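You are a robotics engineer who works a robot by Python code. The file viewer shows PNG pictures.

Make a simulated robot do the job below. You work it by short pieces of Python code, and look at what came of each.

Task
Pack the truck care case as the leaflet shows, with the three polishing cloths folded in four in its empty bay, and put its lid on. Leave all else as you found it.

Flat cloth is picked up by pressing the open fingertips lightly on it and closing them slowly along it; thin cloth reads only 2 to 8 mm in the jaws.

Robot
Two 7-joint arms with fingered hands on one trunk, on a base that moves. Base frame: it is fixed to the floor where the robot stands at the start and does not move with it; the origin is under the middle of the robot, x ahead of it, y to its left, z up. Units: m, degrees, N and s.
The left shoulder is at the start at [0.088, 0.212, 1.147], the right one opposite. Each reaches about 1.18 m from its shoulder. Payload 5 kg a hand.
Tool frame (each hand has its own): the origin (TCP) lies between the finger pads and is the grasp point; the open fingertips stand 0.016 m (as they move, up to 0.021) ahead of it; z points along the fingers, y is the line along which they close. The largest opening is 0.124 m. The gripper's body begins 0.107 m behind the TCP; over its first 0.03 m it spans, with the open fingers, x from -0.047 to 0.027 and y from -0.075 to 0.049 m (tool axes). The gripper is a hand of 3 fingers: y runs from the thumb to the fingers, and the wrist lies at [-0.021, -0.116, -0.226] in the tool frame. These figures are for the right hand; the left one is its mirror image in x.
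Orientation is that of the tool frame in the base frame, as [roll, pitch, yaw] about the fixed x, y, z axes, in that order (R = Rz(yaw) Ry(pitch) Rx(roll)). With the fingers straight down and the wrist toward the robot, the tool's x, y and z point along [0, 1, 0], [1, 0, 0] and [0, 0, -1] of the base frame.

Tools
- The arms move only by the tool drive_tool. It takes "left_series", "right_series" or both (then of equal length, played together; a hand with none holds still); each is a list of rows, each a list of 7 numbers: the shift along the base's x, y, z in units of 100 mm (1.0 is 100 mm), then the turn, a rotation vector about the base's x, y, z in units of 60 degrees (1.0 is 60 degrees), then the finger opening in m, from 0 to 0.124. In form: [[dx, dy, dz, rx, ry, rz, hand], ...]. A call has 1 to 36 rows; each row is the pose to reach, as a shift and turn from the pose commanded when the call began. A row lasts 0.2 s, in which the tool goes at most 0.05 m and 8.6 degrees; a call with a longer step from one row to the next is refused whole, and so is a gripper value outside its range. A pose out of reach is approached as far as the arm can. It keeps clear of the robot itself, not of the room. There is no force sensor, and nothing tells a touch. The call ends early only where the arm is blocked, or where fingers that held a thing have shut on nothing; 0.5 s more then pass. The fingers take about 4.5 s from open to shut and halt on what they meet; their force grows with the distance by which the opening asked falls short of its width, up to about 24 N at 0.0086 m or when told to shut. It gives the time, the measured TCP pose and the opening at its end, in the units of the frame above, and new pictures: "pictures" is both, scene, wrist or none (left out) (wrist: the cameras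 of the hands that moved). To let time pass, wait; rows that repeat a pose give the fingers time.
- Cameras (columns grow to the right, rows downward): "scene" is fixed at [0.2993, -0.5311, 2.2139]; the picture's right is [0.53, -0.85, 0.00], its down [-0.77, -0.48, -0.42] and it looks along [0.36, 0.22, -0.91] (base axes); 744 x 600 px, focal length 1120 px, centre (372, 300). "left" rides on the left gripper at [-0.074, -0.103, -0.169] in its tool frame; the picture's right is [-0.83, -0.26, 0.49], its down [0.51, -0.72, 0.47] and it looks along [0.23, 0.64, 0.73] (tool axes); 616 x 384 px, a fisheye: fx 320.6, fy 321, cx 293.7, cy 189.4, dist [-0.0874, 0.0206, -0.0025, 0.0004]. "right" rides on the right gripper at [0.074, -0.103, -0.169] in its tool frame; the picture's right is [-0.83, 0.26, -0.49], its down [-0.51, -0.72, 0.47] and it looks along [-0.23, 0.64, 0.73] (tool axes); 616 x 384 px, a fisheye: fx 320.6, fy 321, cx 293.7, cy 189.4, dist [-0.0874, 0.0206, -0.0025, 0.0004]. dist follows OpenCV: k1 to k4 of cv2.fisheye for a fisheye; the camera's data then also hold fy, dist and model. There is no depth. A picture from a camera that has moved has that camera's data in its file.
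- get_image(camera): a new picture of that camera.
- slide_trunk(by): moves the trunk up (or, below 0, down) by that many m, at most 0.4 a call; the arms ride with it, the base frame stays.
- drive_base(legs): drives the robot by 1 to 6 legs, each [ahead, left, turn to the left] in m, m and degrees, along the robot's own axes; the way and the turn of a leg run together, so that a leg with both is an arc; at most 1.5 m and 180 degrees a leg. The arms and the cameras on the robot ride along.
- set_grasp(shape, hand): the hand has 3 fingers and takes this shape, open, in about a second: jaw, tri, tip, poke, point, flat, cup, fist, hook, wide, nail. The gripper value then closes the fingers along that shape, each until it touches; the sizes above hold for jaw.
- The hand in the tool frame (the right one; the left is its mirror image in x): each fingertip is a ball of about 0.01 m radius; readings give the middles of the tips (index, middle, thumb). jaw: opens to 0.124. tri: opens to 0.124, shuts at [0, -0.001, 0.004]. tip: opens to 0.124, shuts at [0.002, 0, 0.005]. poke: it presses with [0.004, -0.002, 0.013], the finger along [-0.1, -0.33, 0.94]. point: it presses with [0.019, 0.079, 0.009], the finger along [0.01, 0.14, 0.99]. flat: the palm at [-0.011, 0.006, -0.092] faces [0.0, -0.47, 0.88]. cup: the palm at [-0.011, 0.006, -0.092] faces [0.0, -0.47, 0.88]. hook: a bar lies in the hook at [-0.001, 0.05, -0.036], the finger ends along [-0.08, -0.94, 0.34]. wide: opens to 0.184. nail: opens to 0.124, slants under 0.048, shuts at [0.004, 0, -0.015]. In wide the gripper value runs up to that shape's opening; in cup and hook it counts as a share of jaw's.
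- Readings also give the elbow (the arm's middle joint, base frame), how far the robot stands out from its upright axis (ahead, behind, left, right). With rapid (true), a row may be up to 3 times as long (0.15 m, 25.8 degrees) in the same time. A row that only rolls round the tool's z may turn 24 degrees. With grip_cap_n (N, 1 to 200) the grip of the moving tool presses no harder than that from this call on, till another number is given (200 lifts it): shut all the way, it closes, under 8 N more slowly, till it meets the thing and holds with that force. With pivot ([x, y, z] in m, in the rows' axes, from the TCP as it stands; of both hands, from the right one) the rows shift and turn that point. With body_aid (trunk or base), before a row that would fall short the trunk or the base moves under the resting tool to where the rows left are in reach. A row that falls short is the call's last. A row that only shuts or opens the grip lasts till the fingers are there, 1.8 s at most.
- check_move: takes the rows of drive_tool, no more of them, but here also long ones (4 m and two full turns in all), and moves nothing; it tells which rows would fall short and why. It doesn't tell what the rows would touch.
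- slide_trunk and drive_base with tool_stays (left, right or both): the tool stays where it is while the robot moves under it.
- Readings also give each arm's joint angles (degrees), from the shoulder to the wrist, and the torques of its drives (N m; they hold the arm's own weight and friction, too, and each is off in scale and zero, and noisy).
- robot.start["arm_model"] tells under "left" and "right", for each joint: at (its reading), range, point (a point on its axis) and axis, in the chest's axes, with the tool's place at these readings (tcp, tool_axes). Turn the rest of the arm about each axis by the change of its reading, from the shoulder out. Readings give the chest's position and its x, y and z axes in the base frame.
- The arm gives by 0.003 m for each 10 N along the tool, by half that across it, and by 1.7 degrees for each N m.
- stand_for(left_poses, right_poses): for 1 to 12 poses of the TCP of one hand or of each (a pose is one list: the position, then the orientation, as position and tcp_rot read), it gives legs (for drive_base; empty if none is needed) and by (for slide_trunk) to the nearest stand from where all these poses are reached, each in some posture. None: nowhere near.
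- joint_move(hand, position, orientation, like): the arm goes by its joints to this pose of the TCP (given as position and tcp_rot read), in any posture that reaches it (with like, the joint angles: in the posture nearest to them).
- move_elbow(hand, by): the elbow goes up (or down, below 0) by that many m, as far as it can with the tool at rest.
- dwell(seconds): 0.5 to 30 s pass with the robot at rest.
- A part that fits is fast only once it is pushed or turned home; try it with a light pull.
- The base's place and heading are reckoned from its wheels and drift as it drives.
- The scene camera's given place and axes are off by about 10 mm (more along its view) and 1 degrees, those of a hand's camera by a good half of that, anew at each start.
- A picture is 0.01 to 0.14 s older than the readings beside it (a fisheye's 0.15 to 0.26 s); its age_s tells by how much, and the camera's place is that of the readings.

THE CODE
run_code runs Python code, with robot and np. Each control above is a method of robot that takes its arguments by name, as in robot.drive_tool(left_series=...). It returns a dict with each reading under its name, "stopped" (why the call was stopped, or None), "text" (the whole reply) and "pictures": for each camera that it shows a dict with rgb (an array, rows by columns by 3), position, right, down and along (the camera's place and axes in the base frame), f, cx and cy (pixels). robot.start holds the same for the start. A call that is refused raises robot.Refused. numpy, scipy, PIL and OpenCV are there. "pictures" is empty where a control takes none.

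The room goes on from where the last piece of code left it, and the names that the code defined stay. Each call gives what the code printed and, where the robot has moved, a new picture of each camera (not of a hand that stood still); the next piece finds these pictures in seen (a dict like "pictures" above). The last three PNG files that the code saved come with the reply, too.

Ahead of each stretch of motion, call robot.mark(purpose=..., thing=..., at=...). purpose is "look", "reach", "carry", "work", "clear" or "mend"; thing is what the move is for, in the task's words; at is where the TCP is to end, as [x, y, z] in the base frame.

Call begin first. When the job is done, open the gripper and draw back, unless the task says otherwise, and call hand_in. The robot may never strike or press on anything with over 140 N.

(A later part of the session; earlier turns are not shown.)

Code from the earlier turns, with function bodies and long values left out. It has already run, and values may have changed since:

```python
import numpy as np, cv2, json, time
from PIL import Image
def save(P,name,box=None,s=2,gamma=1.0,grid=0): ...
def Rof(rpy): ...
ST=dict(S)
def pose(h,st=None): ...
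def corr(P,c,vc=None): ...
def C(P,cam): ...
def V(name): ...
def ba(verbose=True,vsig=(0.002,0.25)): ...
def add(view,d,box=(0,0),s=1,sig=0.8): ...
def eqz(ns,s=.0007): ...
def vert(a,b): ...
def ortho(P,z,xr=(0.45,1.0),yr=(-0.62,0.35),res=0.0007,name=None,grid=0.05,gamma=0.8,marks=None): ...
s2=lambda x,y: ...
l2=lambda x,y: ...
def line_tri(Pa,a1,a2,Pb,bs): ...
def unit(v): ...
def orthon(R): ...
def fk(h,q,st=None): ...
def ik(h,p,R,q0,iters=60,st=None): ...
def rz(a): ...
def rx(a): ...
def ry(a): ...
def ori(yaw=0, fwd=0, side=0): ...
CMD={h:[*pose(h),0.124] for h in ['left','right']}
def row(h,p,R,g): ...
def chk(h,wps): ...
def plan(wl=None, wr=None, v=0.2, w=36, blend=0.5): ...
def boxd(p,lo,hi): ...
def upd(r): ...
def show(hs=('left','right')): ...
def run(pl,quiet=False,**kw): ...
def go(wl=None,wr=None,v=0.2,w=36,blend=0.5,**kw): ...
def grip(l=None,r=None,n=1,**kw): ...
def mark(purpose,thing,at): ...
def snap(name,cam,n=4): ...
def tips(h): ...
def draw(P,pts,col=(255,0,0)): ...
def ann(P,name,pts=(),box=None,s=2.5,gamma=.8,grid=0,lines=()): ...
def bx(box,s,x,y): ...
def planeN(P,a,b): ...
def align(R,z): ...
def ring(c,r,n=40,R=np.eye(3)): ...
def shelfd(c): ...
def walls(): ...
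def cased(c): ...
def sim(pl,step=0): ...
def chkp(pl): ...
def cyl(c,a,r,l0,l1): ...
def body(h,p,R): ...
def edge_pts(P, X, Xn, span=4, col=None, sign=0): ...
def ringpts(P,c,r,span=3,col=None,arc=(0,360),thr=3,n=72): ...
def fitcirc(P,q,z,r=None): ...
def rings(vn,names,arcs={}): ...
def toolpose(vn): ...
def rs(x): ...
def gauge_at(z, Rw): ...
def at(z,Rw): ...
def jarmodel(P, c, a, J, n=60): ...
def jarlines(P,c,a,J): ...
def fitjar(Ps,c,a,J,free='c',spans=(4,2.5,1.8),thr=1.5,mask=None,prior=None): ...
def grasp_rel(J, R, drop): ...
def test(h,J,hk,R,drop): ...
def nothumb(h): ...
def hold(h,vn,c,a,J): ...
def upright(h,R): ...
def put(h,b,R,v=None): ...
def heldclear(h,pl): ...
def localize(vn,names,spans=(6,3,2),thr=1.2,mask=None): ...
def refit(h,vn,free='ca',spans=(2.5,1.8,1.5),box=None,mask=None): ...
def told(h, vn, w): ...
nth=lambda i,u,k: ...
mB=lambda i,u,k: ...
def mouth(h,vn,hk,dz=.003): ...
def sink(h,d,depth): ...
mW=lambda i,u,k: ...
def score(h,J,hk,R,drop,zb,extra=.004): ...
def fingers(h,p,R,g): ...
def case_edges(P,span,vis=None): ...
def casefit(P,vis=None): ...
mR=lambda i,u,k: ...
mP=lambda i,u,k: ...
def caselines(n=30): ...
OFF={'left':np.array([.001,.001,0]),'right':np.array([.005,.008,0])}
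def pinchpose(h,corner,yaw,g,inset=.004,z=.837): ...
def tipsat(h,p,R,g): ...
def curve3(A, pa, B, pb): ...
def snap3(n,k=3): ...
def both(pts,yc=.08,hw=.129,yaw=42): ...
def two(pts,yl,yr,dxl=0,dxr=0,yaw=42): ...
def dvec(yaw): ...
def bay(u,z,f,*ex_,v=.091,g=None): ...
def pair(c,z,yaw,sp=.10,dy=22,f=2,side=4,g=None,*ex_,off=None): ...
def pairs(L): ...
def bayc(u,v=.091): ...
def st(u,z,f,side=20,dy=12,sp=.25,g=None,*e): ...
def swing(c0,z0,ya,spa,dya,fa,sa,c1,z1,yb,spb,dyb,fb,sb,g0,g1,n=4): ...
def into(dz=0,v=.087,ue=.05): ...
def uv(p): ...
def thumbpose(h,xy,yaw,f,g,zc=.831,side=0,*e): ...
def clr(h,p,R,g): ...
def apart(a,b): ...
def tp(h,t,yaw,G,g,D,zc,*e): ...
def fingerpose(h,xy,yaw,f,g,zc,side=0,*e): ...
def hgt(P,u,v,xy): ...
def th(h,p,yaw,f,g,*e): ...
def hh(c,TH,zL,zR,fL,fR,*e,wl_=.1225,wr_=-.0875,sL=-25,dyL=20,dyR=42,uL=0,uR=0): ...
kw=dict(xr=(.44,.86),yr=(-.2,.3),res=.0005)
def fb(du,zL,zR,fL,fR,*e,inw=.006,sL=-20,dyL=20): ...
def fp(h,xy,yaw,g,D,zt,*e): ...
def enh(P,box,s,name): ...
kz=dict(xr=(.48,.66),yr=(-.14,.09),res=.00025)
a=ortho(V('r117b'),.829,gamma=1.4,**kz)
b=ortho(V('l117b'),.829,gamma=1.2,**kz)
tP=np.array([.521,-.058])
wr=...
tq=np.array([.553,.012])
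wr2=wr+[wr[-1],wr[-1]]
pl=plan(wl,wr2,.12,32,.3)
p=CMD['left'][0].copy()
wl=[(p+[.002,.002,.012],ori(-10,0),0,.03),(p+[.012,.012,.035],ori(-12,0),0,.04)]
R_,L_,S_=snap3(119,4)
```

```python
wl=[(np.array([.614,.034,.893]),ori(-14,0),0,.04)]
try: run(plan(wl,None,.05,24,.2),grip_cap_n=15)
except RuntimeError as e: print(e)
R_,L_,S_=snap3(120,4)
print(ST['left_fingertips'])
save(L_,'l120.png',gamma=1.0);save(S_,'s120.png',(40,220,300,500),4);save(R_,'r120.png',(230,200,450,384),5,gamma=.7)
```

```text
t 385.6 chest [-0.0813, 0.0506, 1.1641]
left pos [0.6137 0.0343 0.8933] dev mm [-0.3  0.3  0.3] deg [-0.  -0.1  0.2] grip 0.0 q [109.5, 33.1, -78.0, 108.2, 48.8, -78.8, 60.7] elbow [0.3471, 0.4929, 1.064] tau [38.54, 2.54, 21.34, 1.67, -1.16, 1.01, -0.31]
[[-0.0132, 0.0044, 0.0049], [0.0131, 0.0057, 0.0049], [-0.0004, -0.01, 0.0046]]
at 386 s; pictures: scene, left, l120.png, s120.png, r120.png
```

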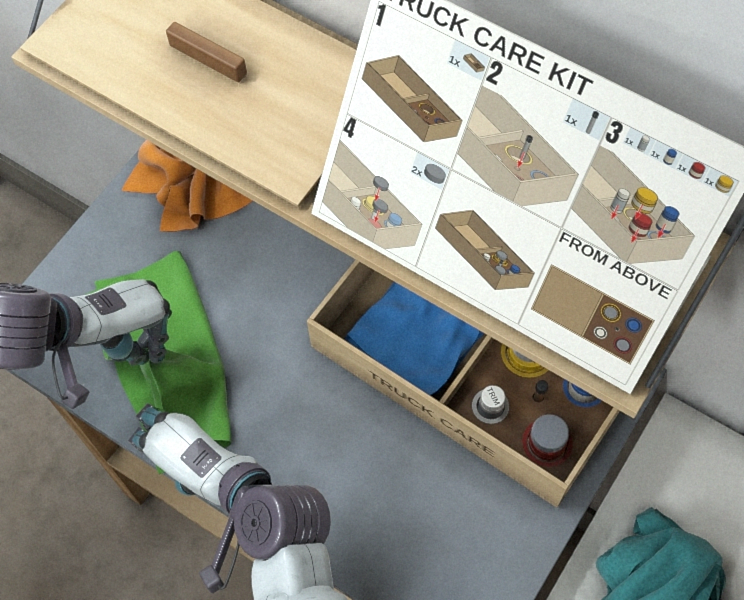

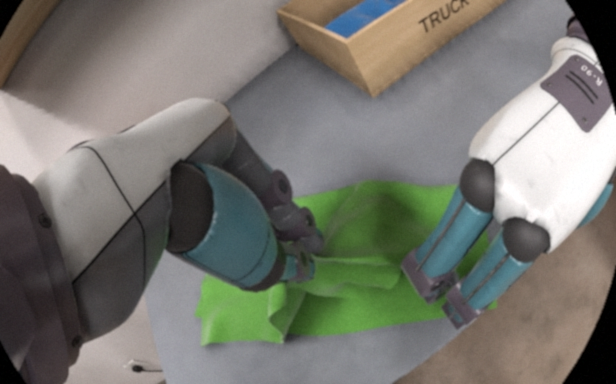

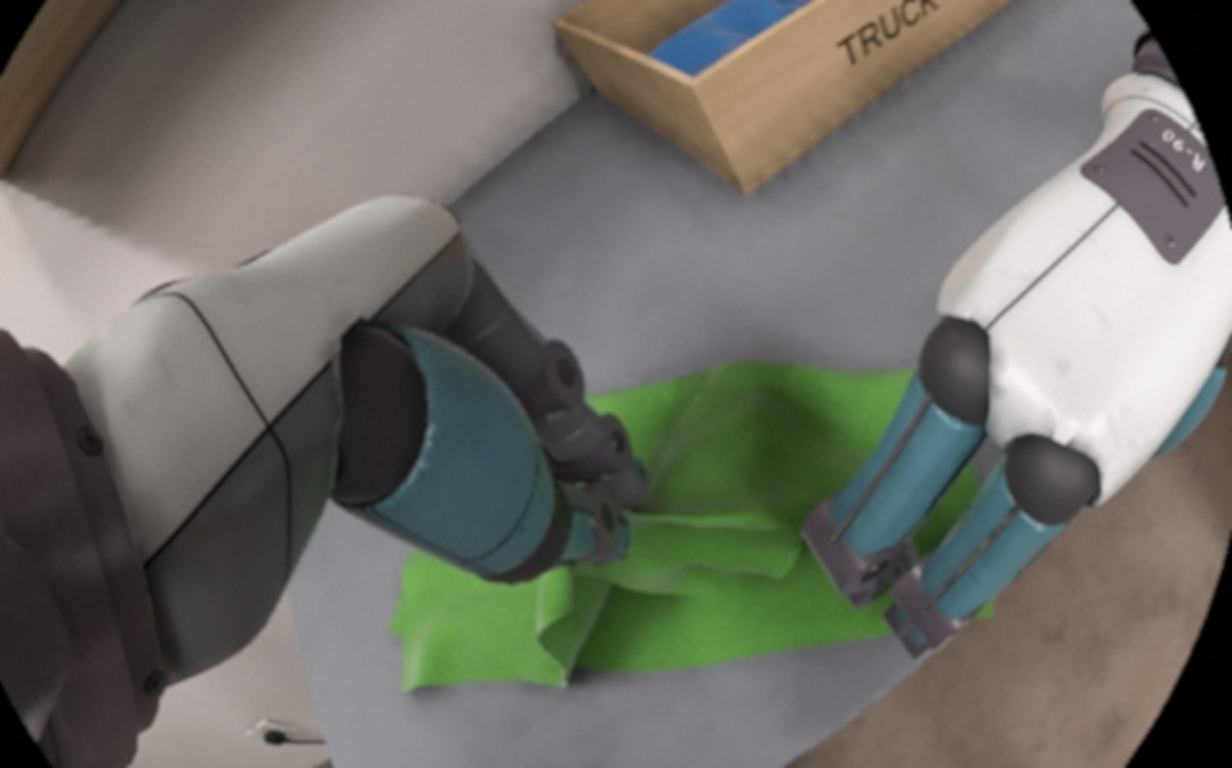

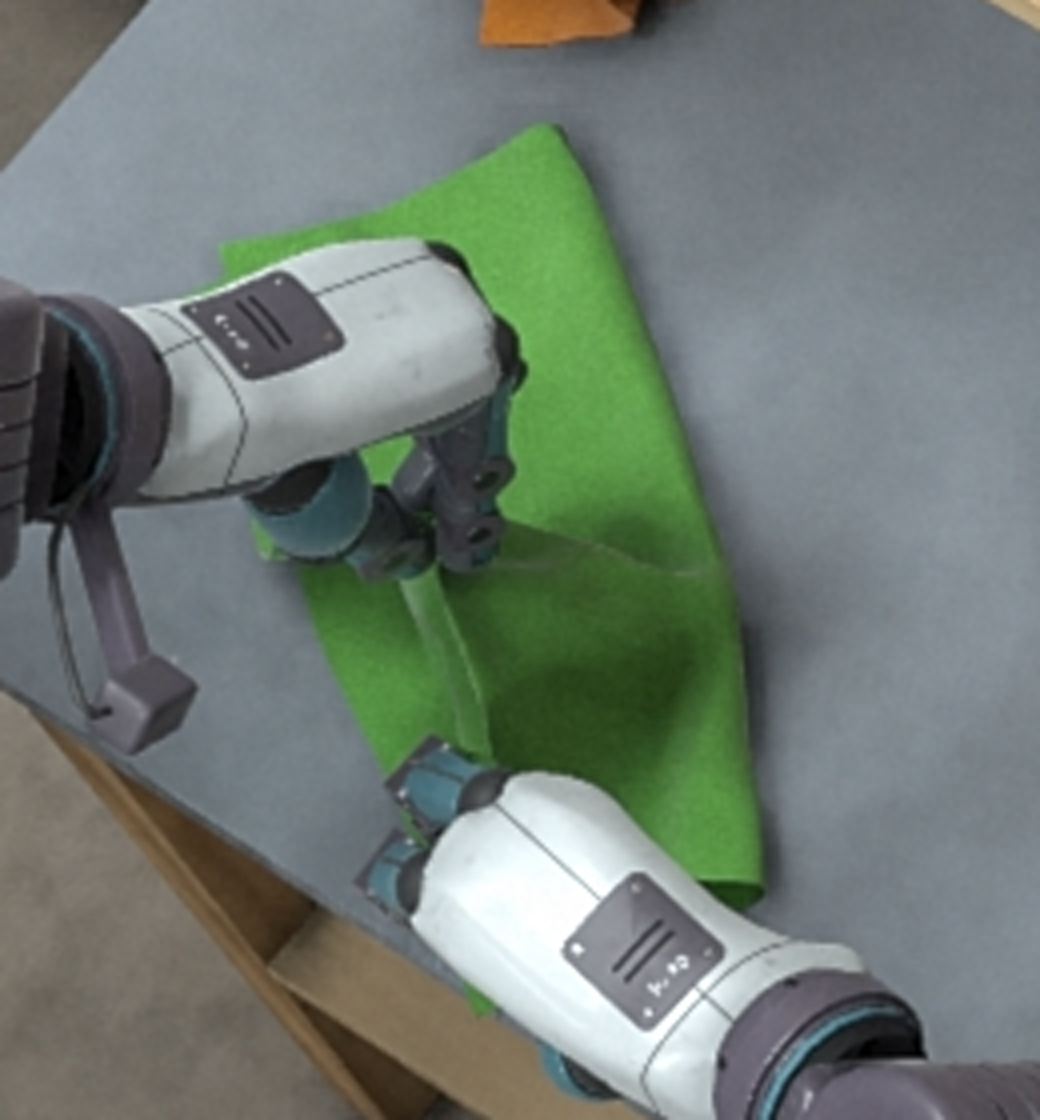

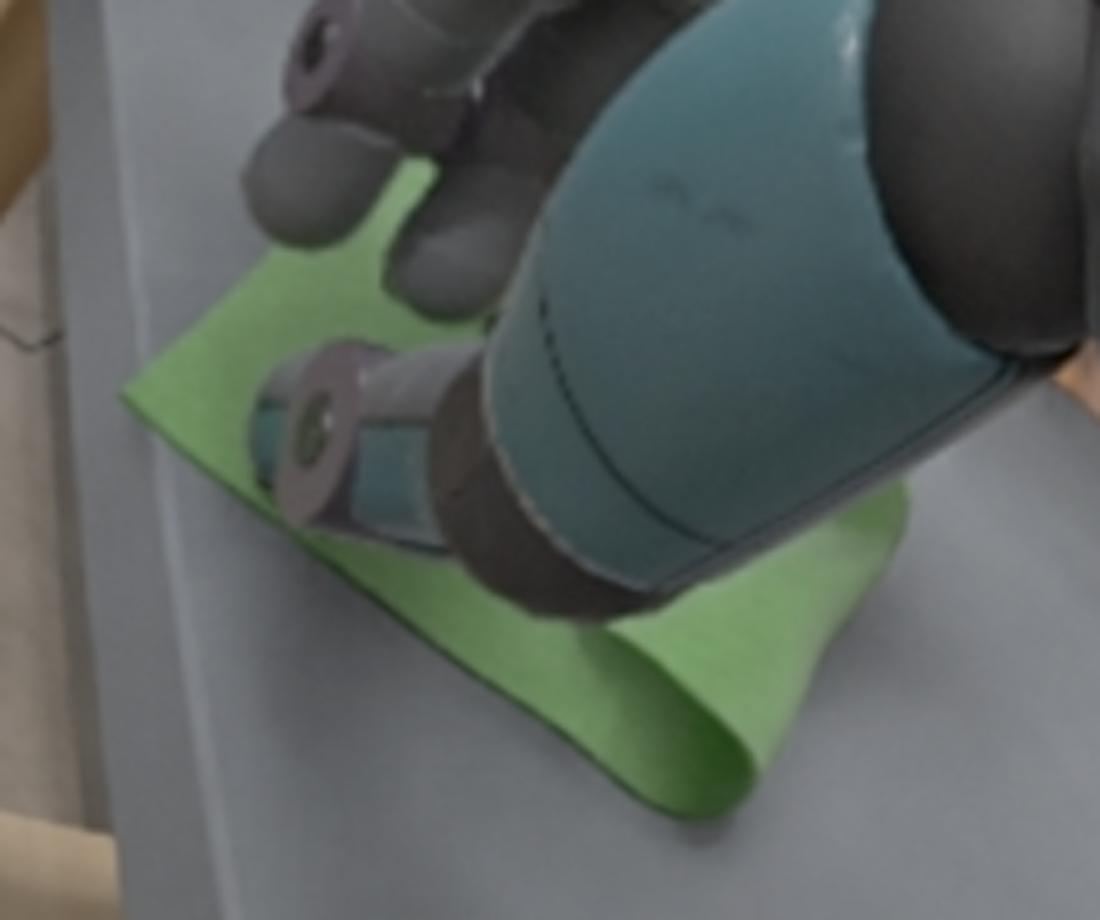

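```python
wl=[(np.array([.604,.018,.888]),ori(-12,0),0,.04,.6),(np.array([.590,-.006,.868]),ori(-10,0),0,.04),(np.array([.593,-.004,.846]),ori(-10,0),0,.04)]
wr=[thumbpose('right',(.517,-.085),74,26,.02,.865,0,.08,.6),thumbpose('right',(.50,-.135),56,14,.035,.89),thumbpose('right',(.50,-.15),45,8,.045,.895)]
pl=plan(wl,wr,.1,32,.3); sim(pl); print(min(apart(a,b) for a,b in zip(pl['left'],pl['right'])))
mark('mend','green polishing cloth',wl[-1][0]); run(pl,grip_cap_n=15)
R_,L_,S_=snap3(121,4)
save(L_,'l121.png',gamma=1.1);save(R_,'r121.png',gamma=1.1);ortho(S_,.825,name='o1.png',**kw)
```

```text
left 12 rows; clear shelf 0.193 case 0.151 fingers-case 0.137 table 0.080; ik err 0.0001; max dq 1 [107.  29. -81. 108.  43. -82.  69.]
right 12 rows; clear shelf 0.240 case 0.195 fingers-case 0.173 table 0.060; ik err 0.0001; max dq 8 [ 88.  63. -54. 122.  73. -56.   9.]
 hands apart: min 0.038 at row 8, end 0.041
0.03345843510618288
t 389.0 chest [-0.081, 0.0505, 1.1641]
left pos [ 0.5928 -0.0043  0.846 ] dev mm [-0.2 -0.3  0. ] deg [-0.2  0.   0.1] grip 0.0 q [106.4, 28.8, -80.7, 108.5, 42.5, -81.6, 69.1] elbow [0.357, 0.4611, 1.036] tau [37.19, -0.31, 22.36, 2.39, -1.28, 0.76, -0.2]
right pos [ 0.5231 -0.1345  0.9041] dev mm [0.6 0.1 0.5] deg [0.1 0.  0.2] grip 0.0461 q [86.9, 63.2, -52.9, 122.0, 73.0, -56.8, 8.4] elbow [0.142, -0.576, 1.029] tau [31.92, 14.93, 20.97, 1.96, -0.09, 1.8, -0.21]
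at 389 s; pictures: scene, right, left, l121.png, r121.png, o1.png
```

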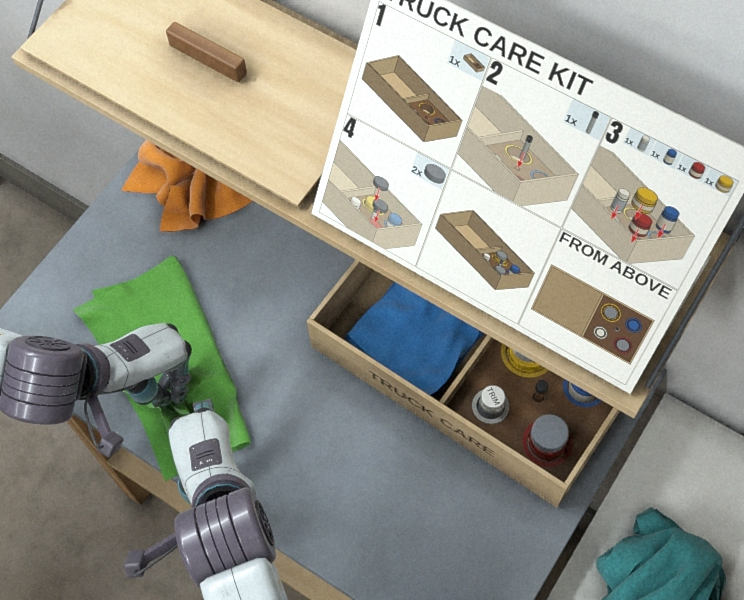

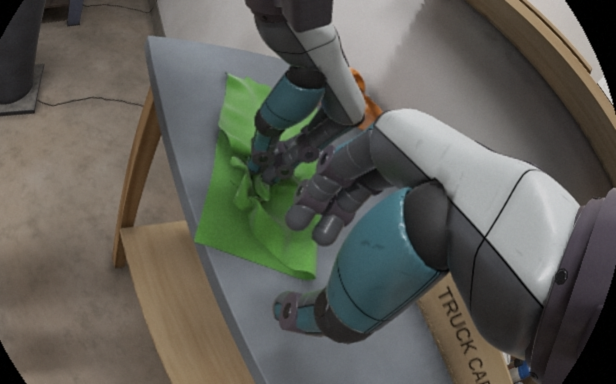

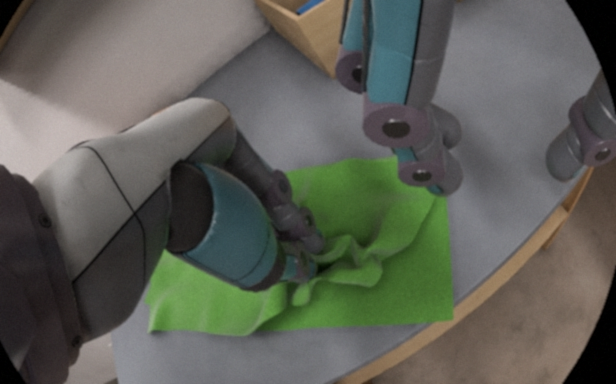

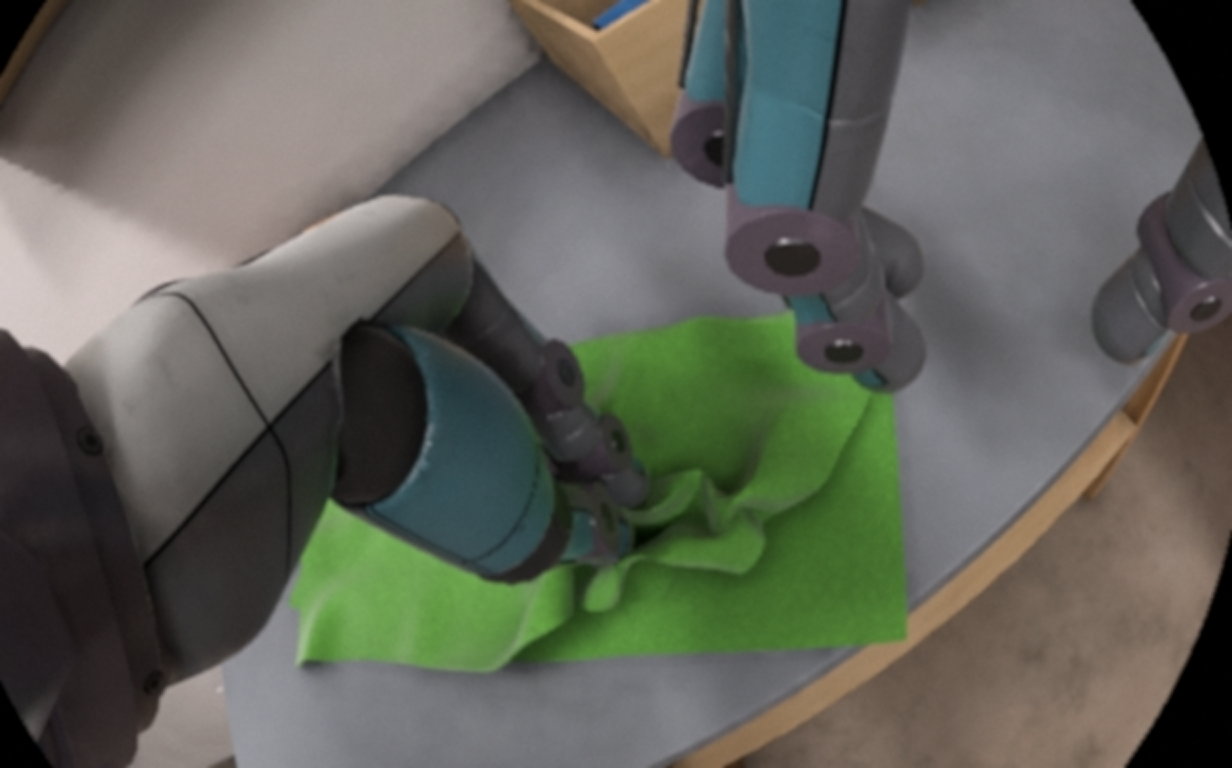

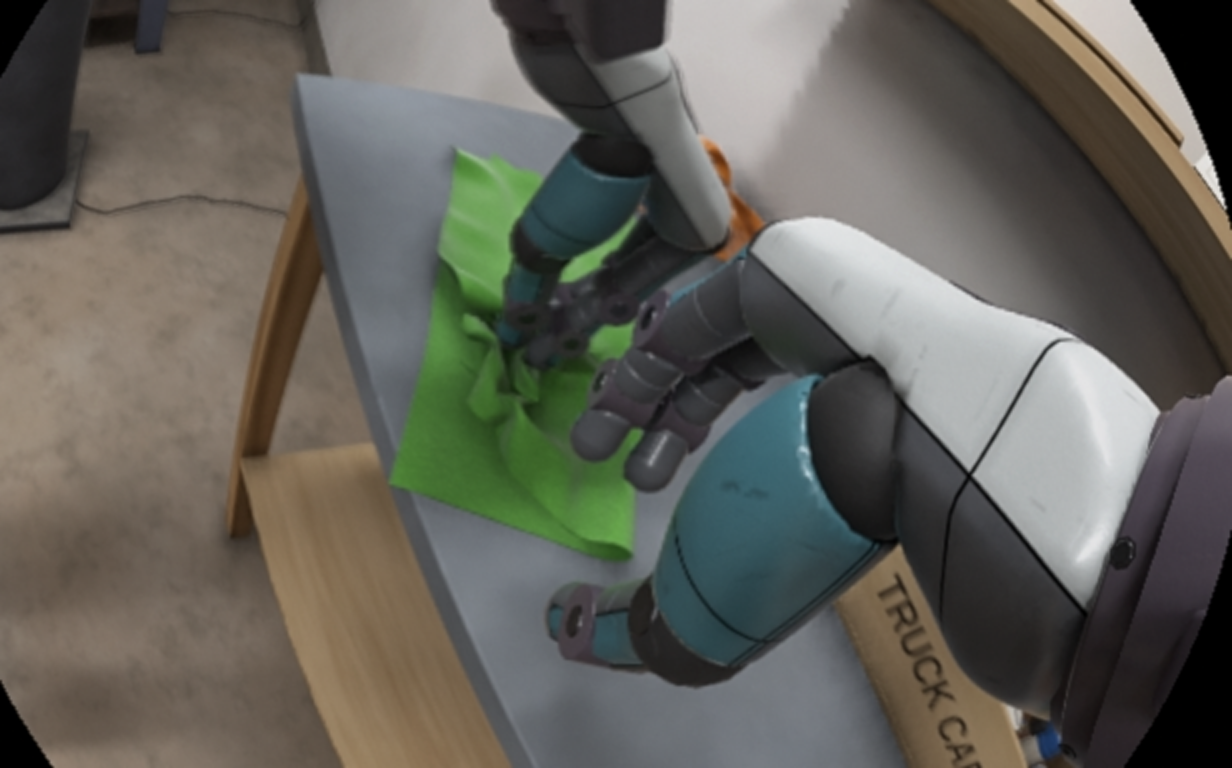

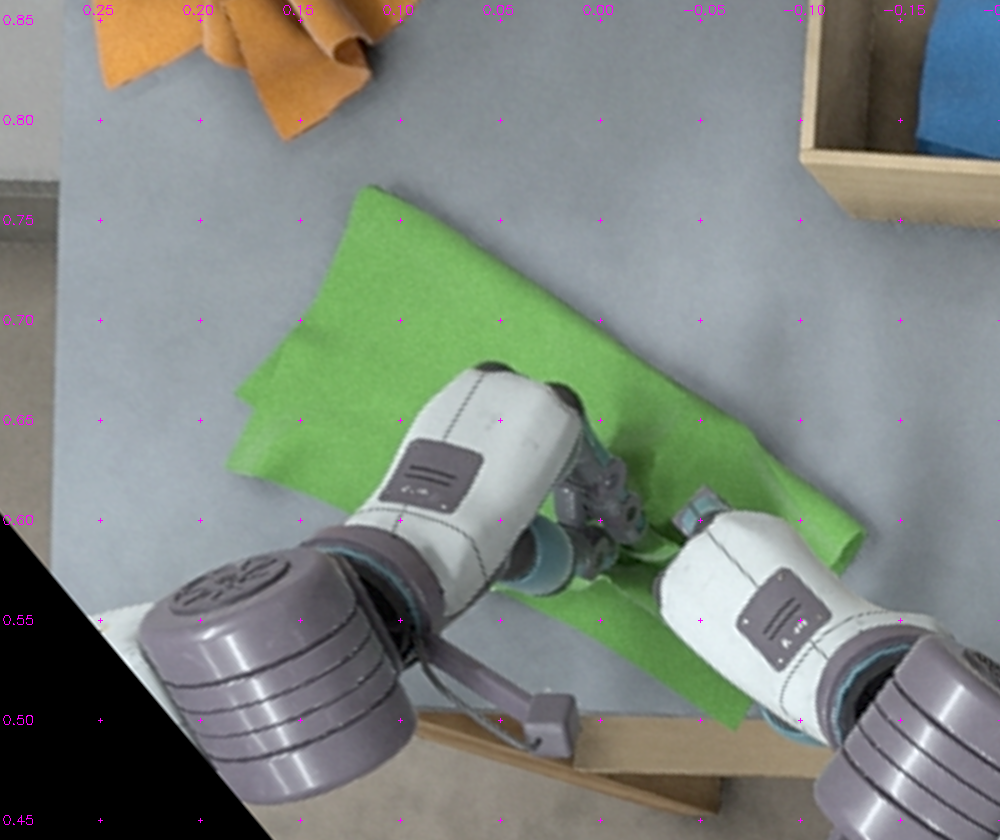

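```python
tP=np.array([.519,-.066])
wr=[thumbpose('right',(.512,-.09),66,24,.02,.865),thumbpose('right',tP,72,32,.012,.846),thumbpose('right',tP,72,32,.012,.8315,0,.04)]
wl=[(np.array([.596,-.002,.852]),ori(-10,0),0),(np.array([.60,.002,.862]),ori(-10,0),0),(np.array([.604,.004,.872]),ori(-10,0),0)]
wl+=[(np.array([.645,.005,.925]),ori(-14,2),0,.07),(np.array([.715,-.005,.935]),ori(-18,12),0,.09),(np.array([.765,-.012,.90]),ori(-20,16),0,.09)]
wr+=[wr[-1]]*3
pl=plan(wl,wr,.1,32,.3); sim(pl); print(min(apart(a,b) for a,b in zip(pl['left'],pl['right'])))
mark('mend','green polishing cloth',wl[-1][0])
try: run(pl,grip_cap_n=15)
except RuntimeError as e: print(e)
R_,L_,S_=snap3(122,4)
print(ST['left_fingertips'])
save(L_,'l122.png',gamma=1.1);save(R_,'r122.png',gamma=.9);ortho(S_,.825,name='o1.png',**kw)
```

```text
left 22 rows; clear shelf 0.111 case 0.116 fingers-case 0.088 table 0.081; ik err 0.0002; max dq 3 [108.  26. -78.  90.  38. -58.  52.]
right 22 rows; clear shelf 0.254 case 0.200 fingers-case 0.177 table 0.053; ik err 0.0001; max dq 12 [ 71.  57. -47. 111. 112. -39. -51.]
 hands apart: min 0.028 at row 3, end 0.099
0.02415322931621531
t 394.1 chest [-0.0814, 0.0507, 1.1633]
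left pos [ 0.7647 -0.0117  0.9002] dev mm [-0.3  0.3  0.2] deg [-0.  -0.   0.1] grip 0.0 q [108.6, 26.0, -78.0, 89.7, 38.1, -57.8, 51.8] elbow [0.371, 0.4389, 1.0498] tau [42.8, 1.62, 23.32, 3.23, -1.34, 1.23, -0.52]
right pos [ 0.5222 -0.0612  0.8465] dev mm [-0.2  0.8  2.9] deg [ 0.2  0.  -0. ] grip 0.0111 q [70.9, 57.1, -46.7, 111.2, 111.7, -39.4, -50.6] elbow [0.1282, -0.5491, 0.9461] tau [27.98, 19.48, 17.3, 3.83, 0.31, 0.22, -0.36]
[[-0.0124, 0.0038, 0.0044], [0.0131, 0.0057, 0.0049], [-0.0004, -0.01, 0.0046]]
at 394 s; pictures: scene, right, left, l122.png, r122.png, o1.png
```

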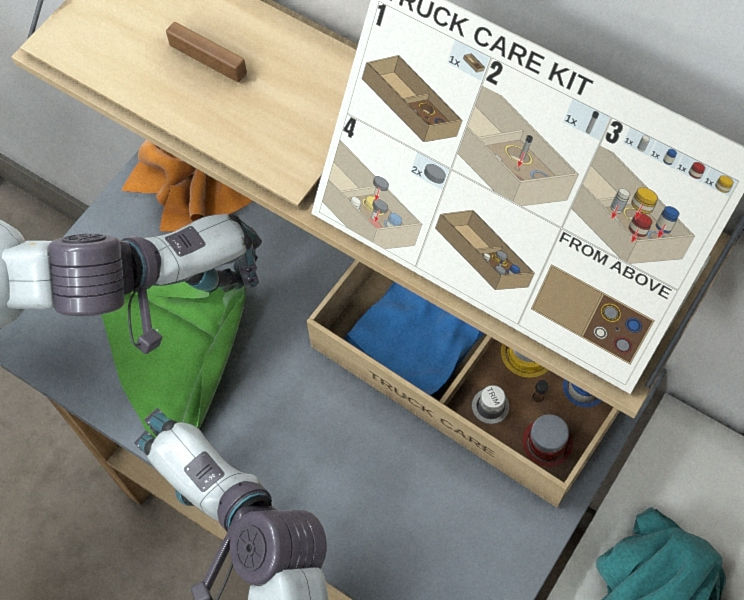

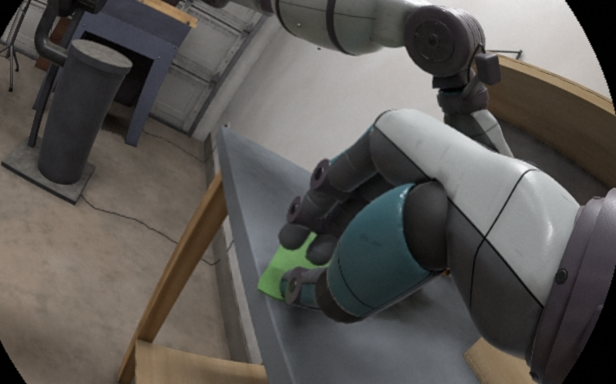

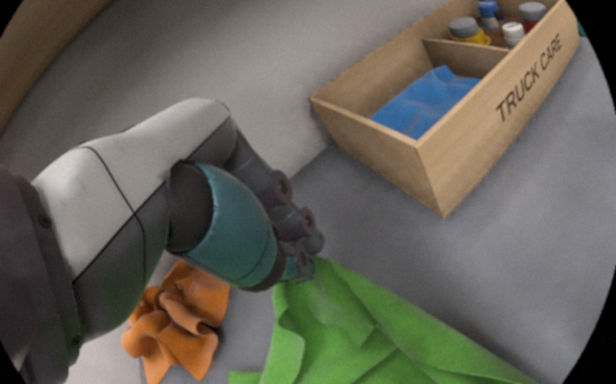

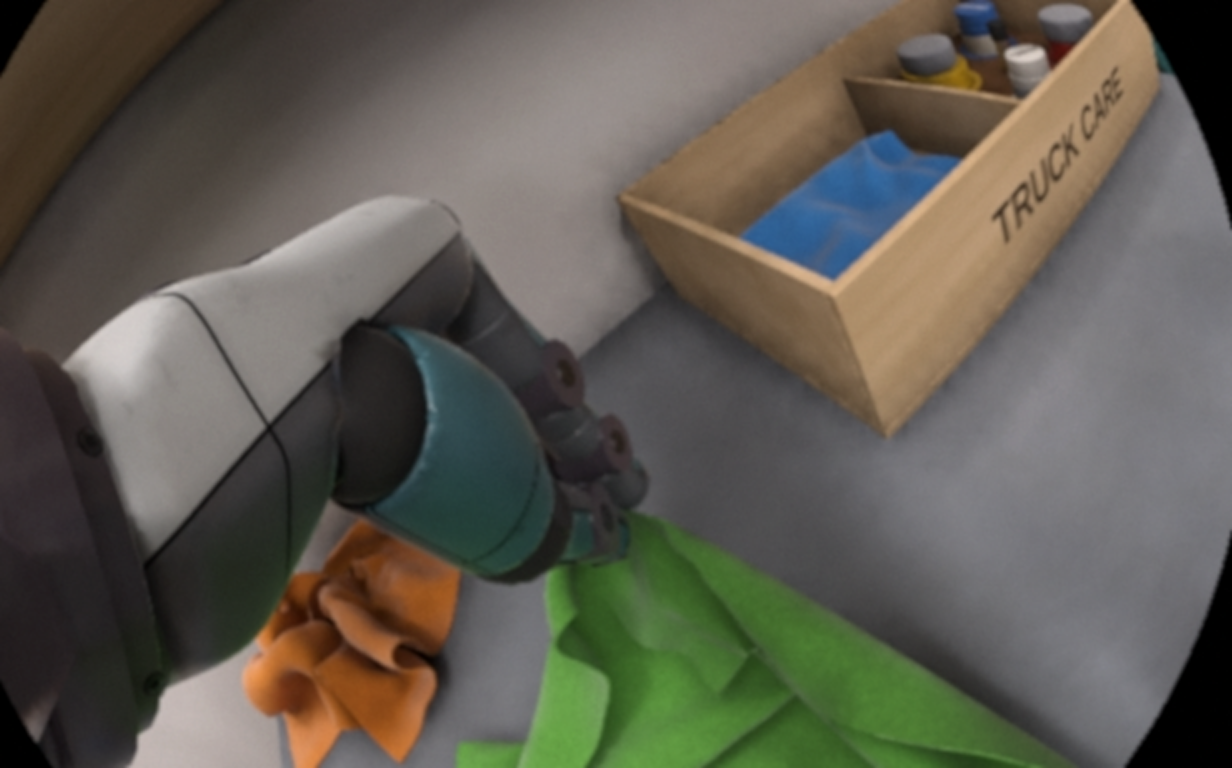

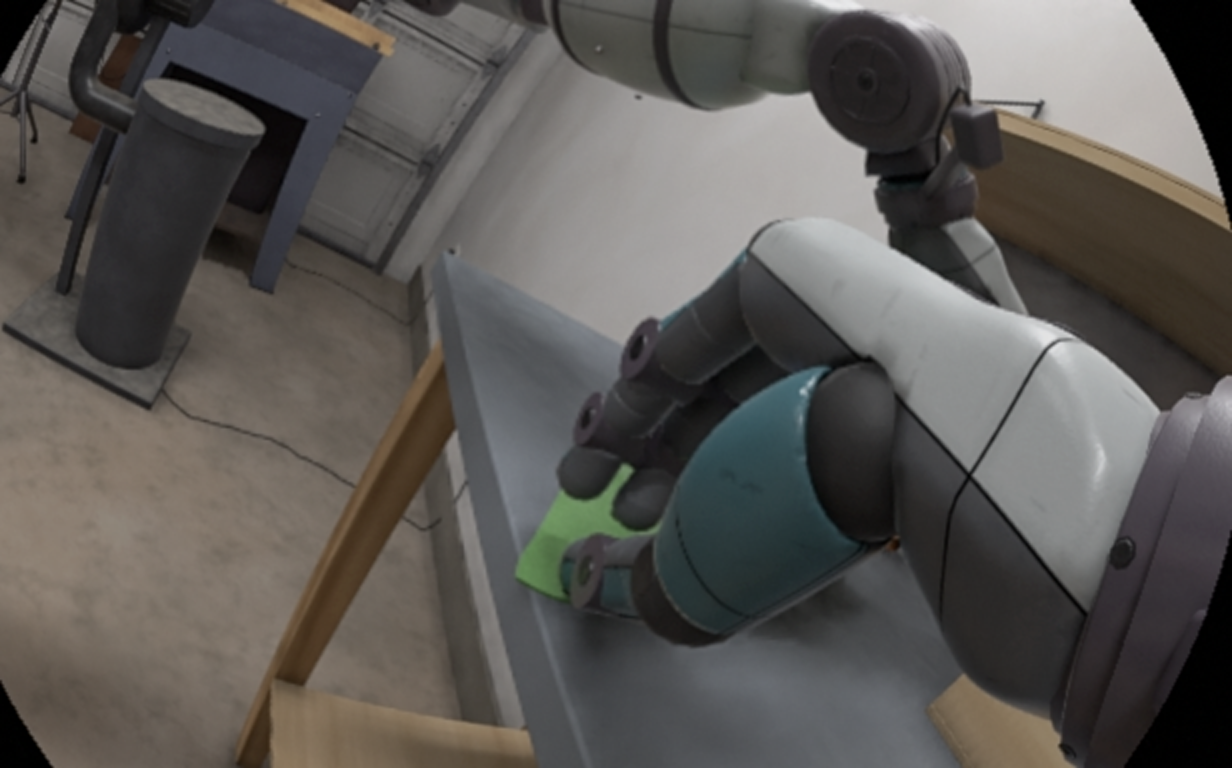

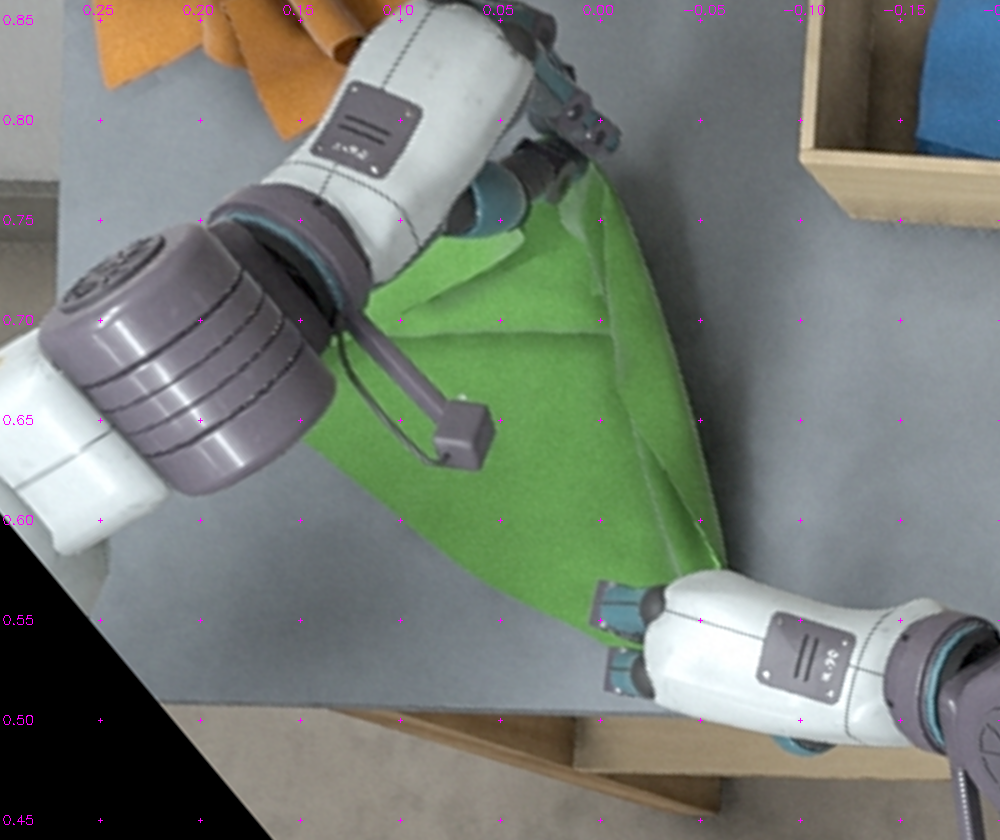

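```python
wl=[(np.array([.768,-.028,.866]),ori(-20,16),0,.07),(np.array([.768,-.028,.866]),ori(-20,16),.024,.07,.9),(np.array([.76,0,.905]),ori(-26,14),.036,.1),(np.array([.68,.13,.915]),ori(-48,2),.058,.15)]
wr=[wr[-1],thumbpose('right',tP,68,28,.02,.838,0,.07,.9),thumbpose('right',tP+[-.005,-.01],58,18,.032,.87),(np.array([.525,-.065,.905]),ori(32,0),.058)]
pl=plan(wl,wr,.12,34,.3); sim(pl)
mark('clear','green polishing cloth',wl[-1][0]); run(pl)
R_,L_,S_=snap3(123,3)
a=ortho(S_,.823,**kw); b=ortho(R_,.823,**kw); Image.fromarray(np.concatenate([a,b],1)).save('o1.png'); save(L_,'l123.png',gamma=1.1);save(R_,'r123.png',gamma=1.1)
```

```text
left 17 rows; clear shelf 0.094 case 0.085 fingers-case 0.067 table 0.096; ik err 0.0002; max dq 8 [114.  42. -79.  94.  81. -56.   4.]
right 17 rows; clear shelf 0.243 case 0.199 fingers-case 0.176 table 0.053; ik err 0.0002; max dq 12 [ 95.  52. -60. 123.  60. -74.  33.]
 hands apart: min 0.063 at row 7, end 0.155
t 398.2 chest [-0.0808, 0.0503, 1.164]
left pos [0.68   0.1299 0.9158] dev mm [ 0.  -0.1  0.8] deg [-0.4 -0.1  0. ] grip 0.057 q [112.6, 42.4, -77.7, 94.6, 80.8, -56.7, 3.8] elbow [0.3091, 0.5581, 1.0939] tau [38.41, 2.88, 23.46, 1.87, 0.1, 1.33, -0.26]
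right pos [ 0.5255 -0.0649  0.9053] dev mm [0.5 0.1 0.3] deg [ 0.2  0.  -0.1] grip 0.0556 q [94.0, 51.3, -58.5, 122.9, 59.5, -74.6, 33.0] elbow [0.227, -0.5159, 1.0139] tau [37.03, 8.92, 20.56, 1.8, -0.61, 1.43, -0.26]
at 398 s; pictures: scene, right, left, o1.png, l123.png, r123.png
```

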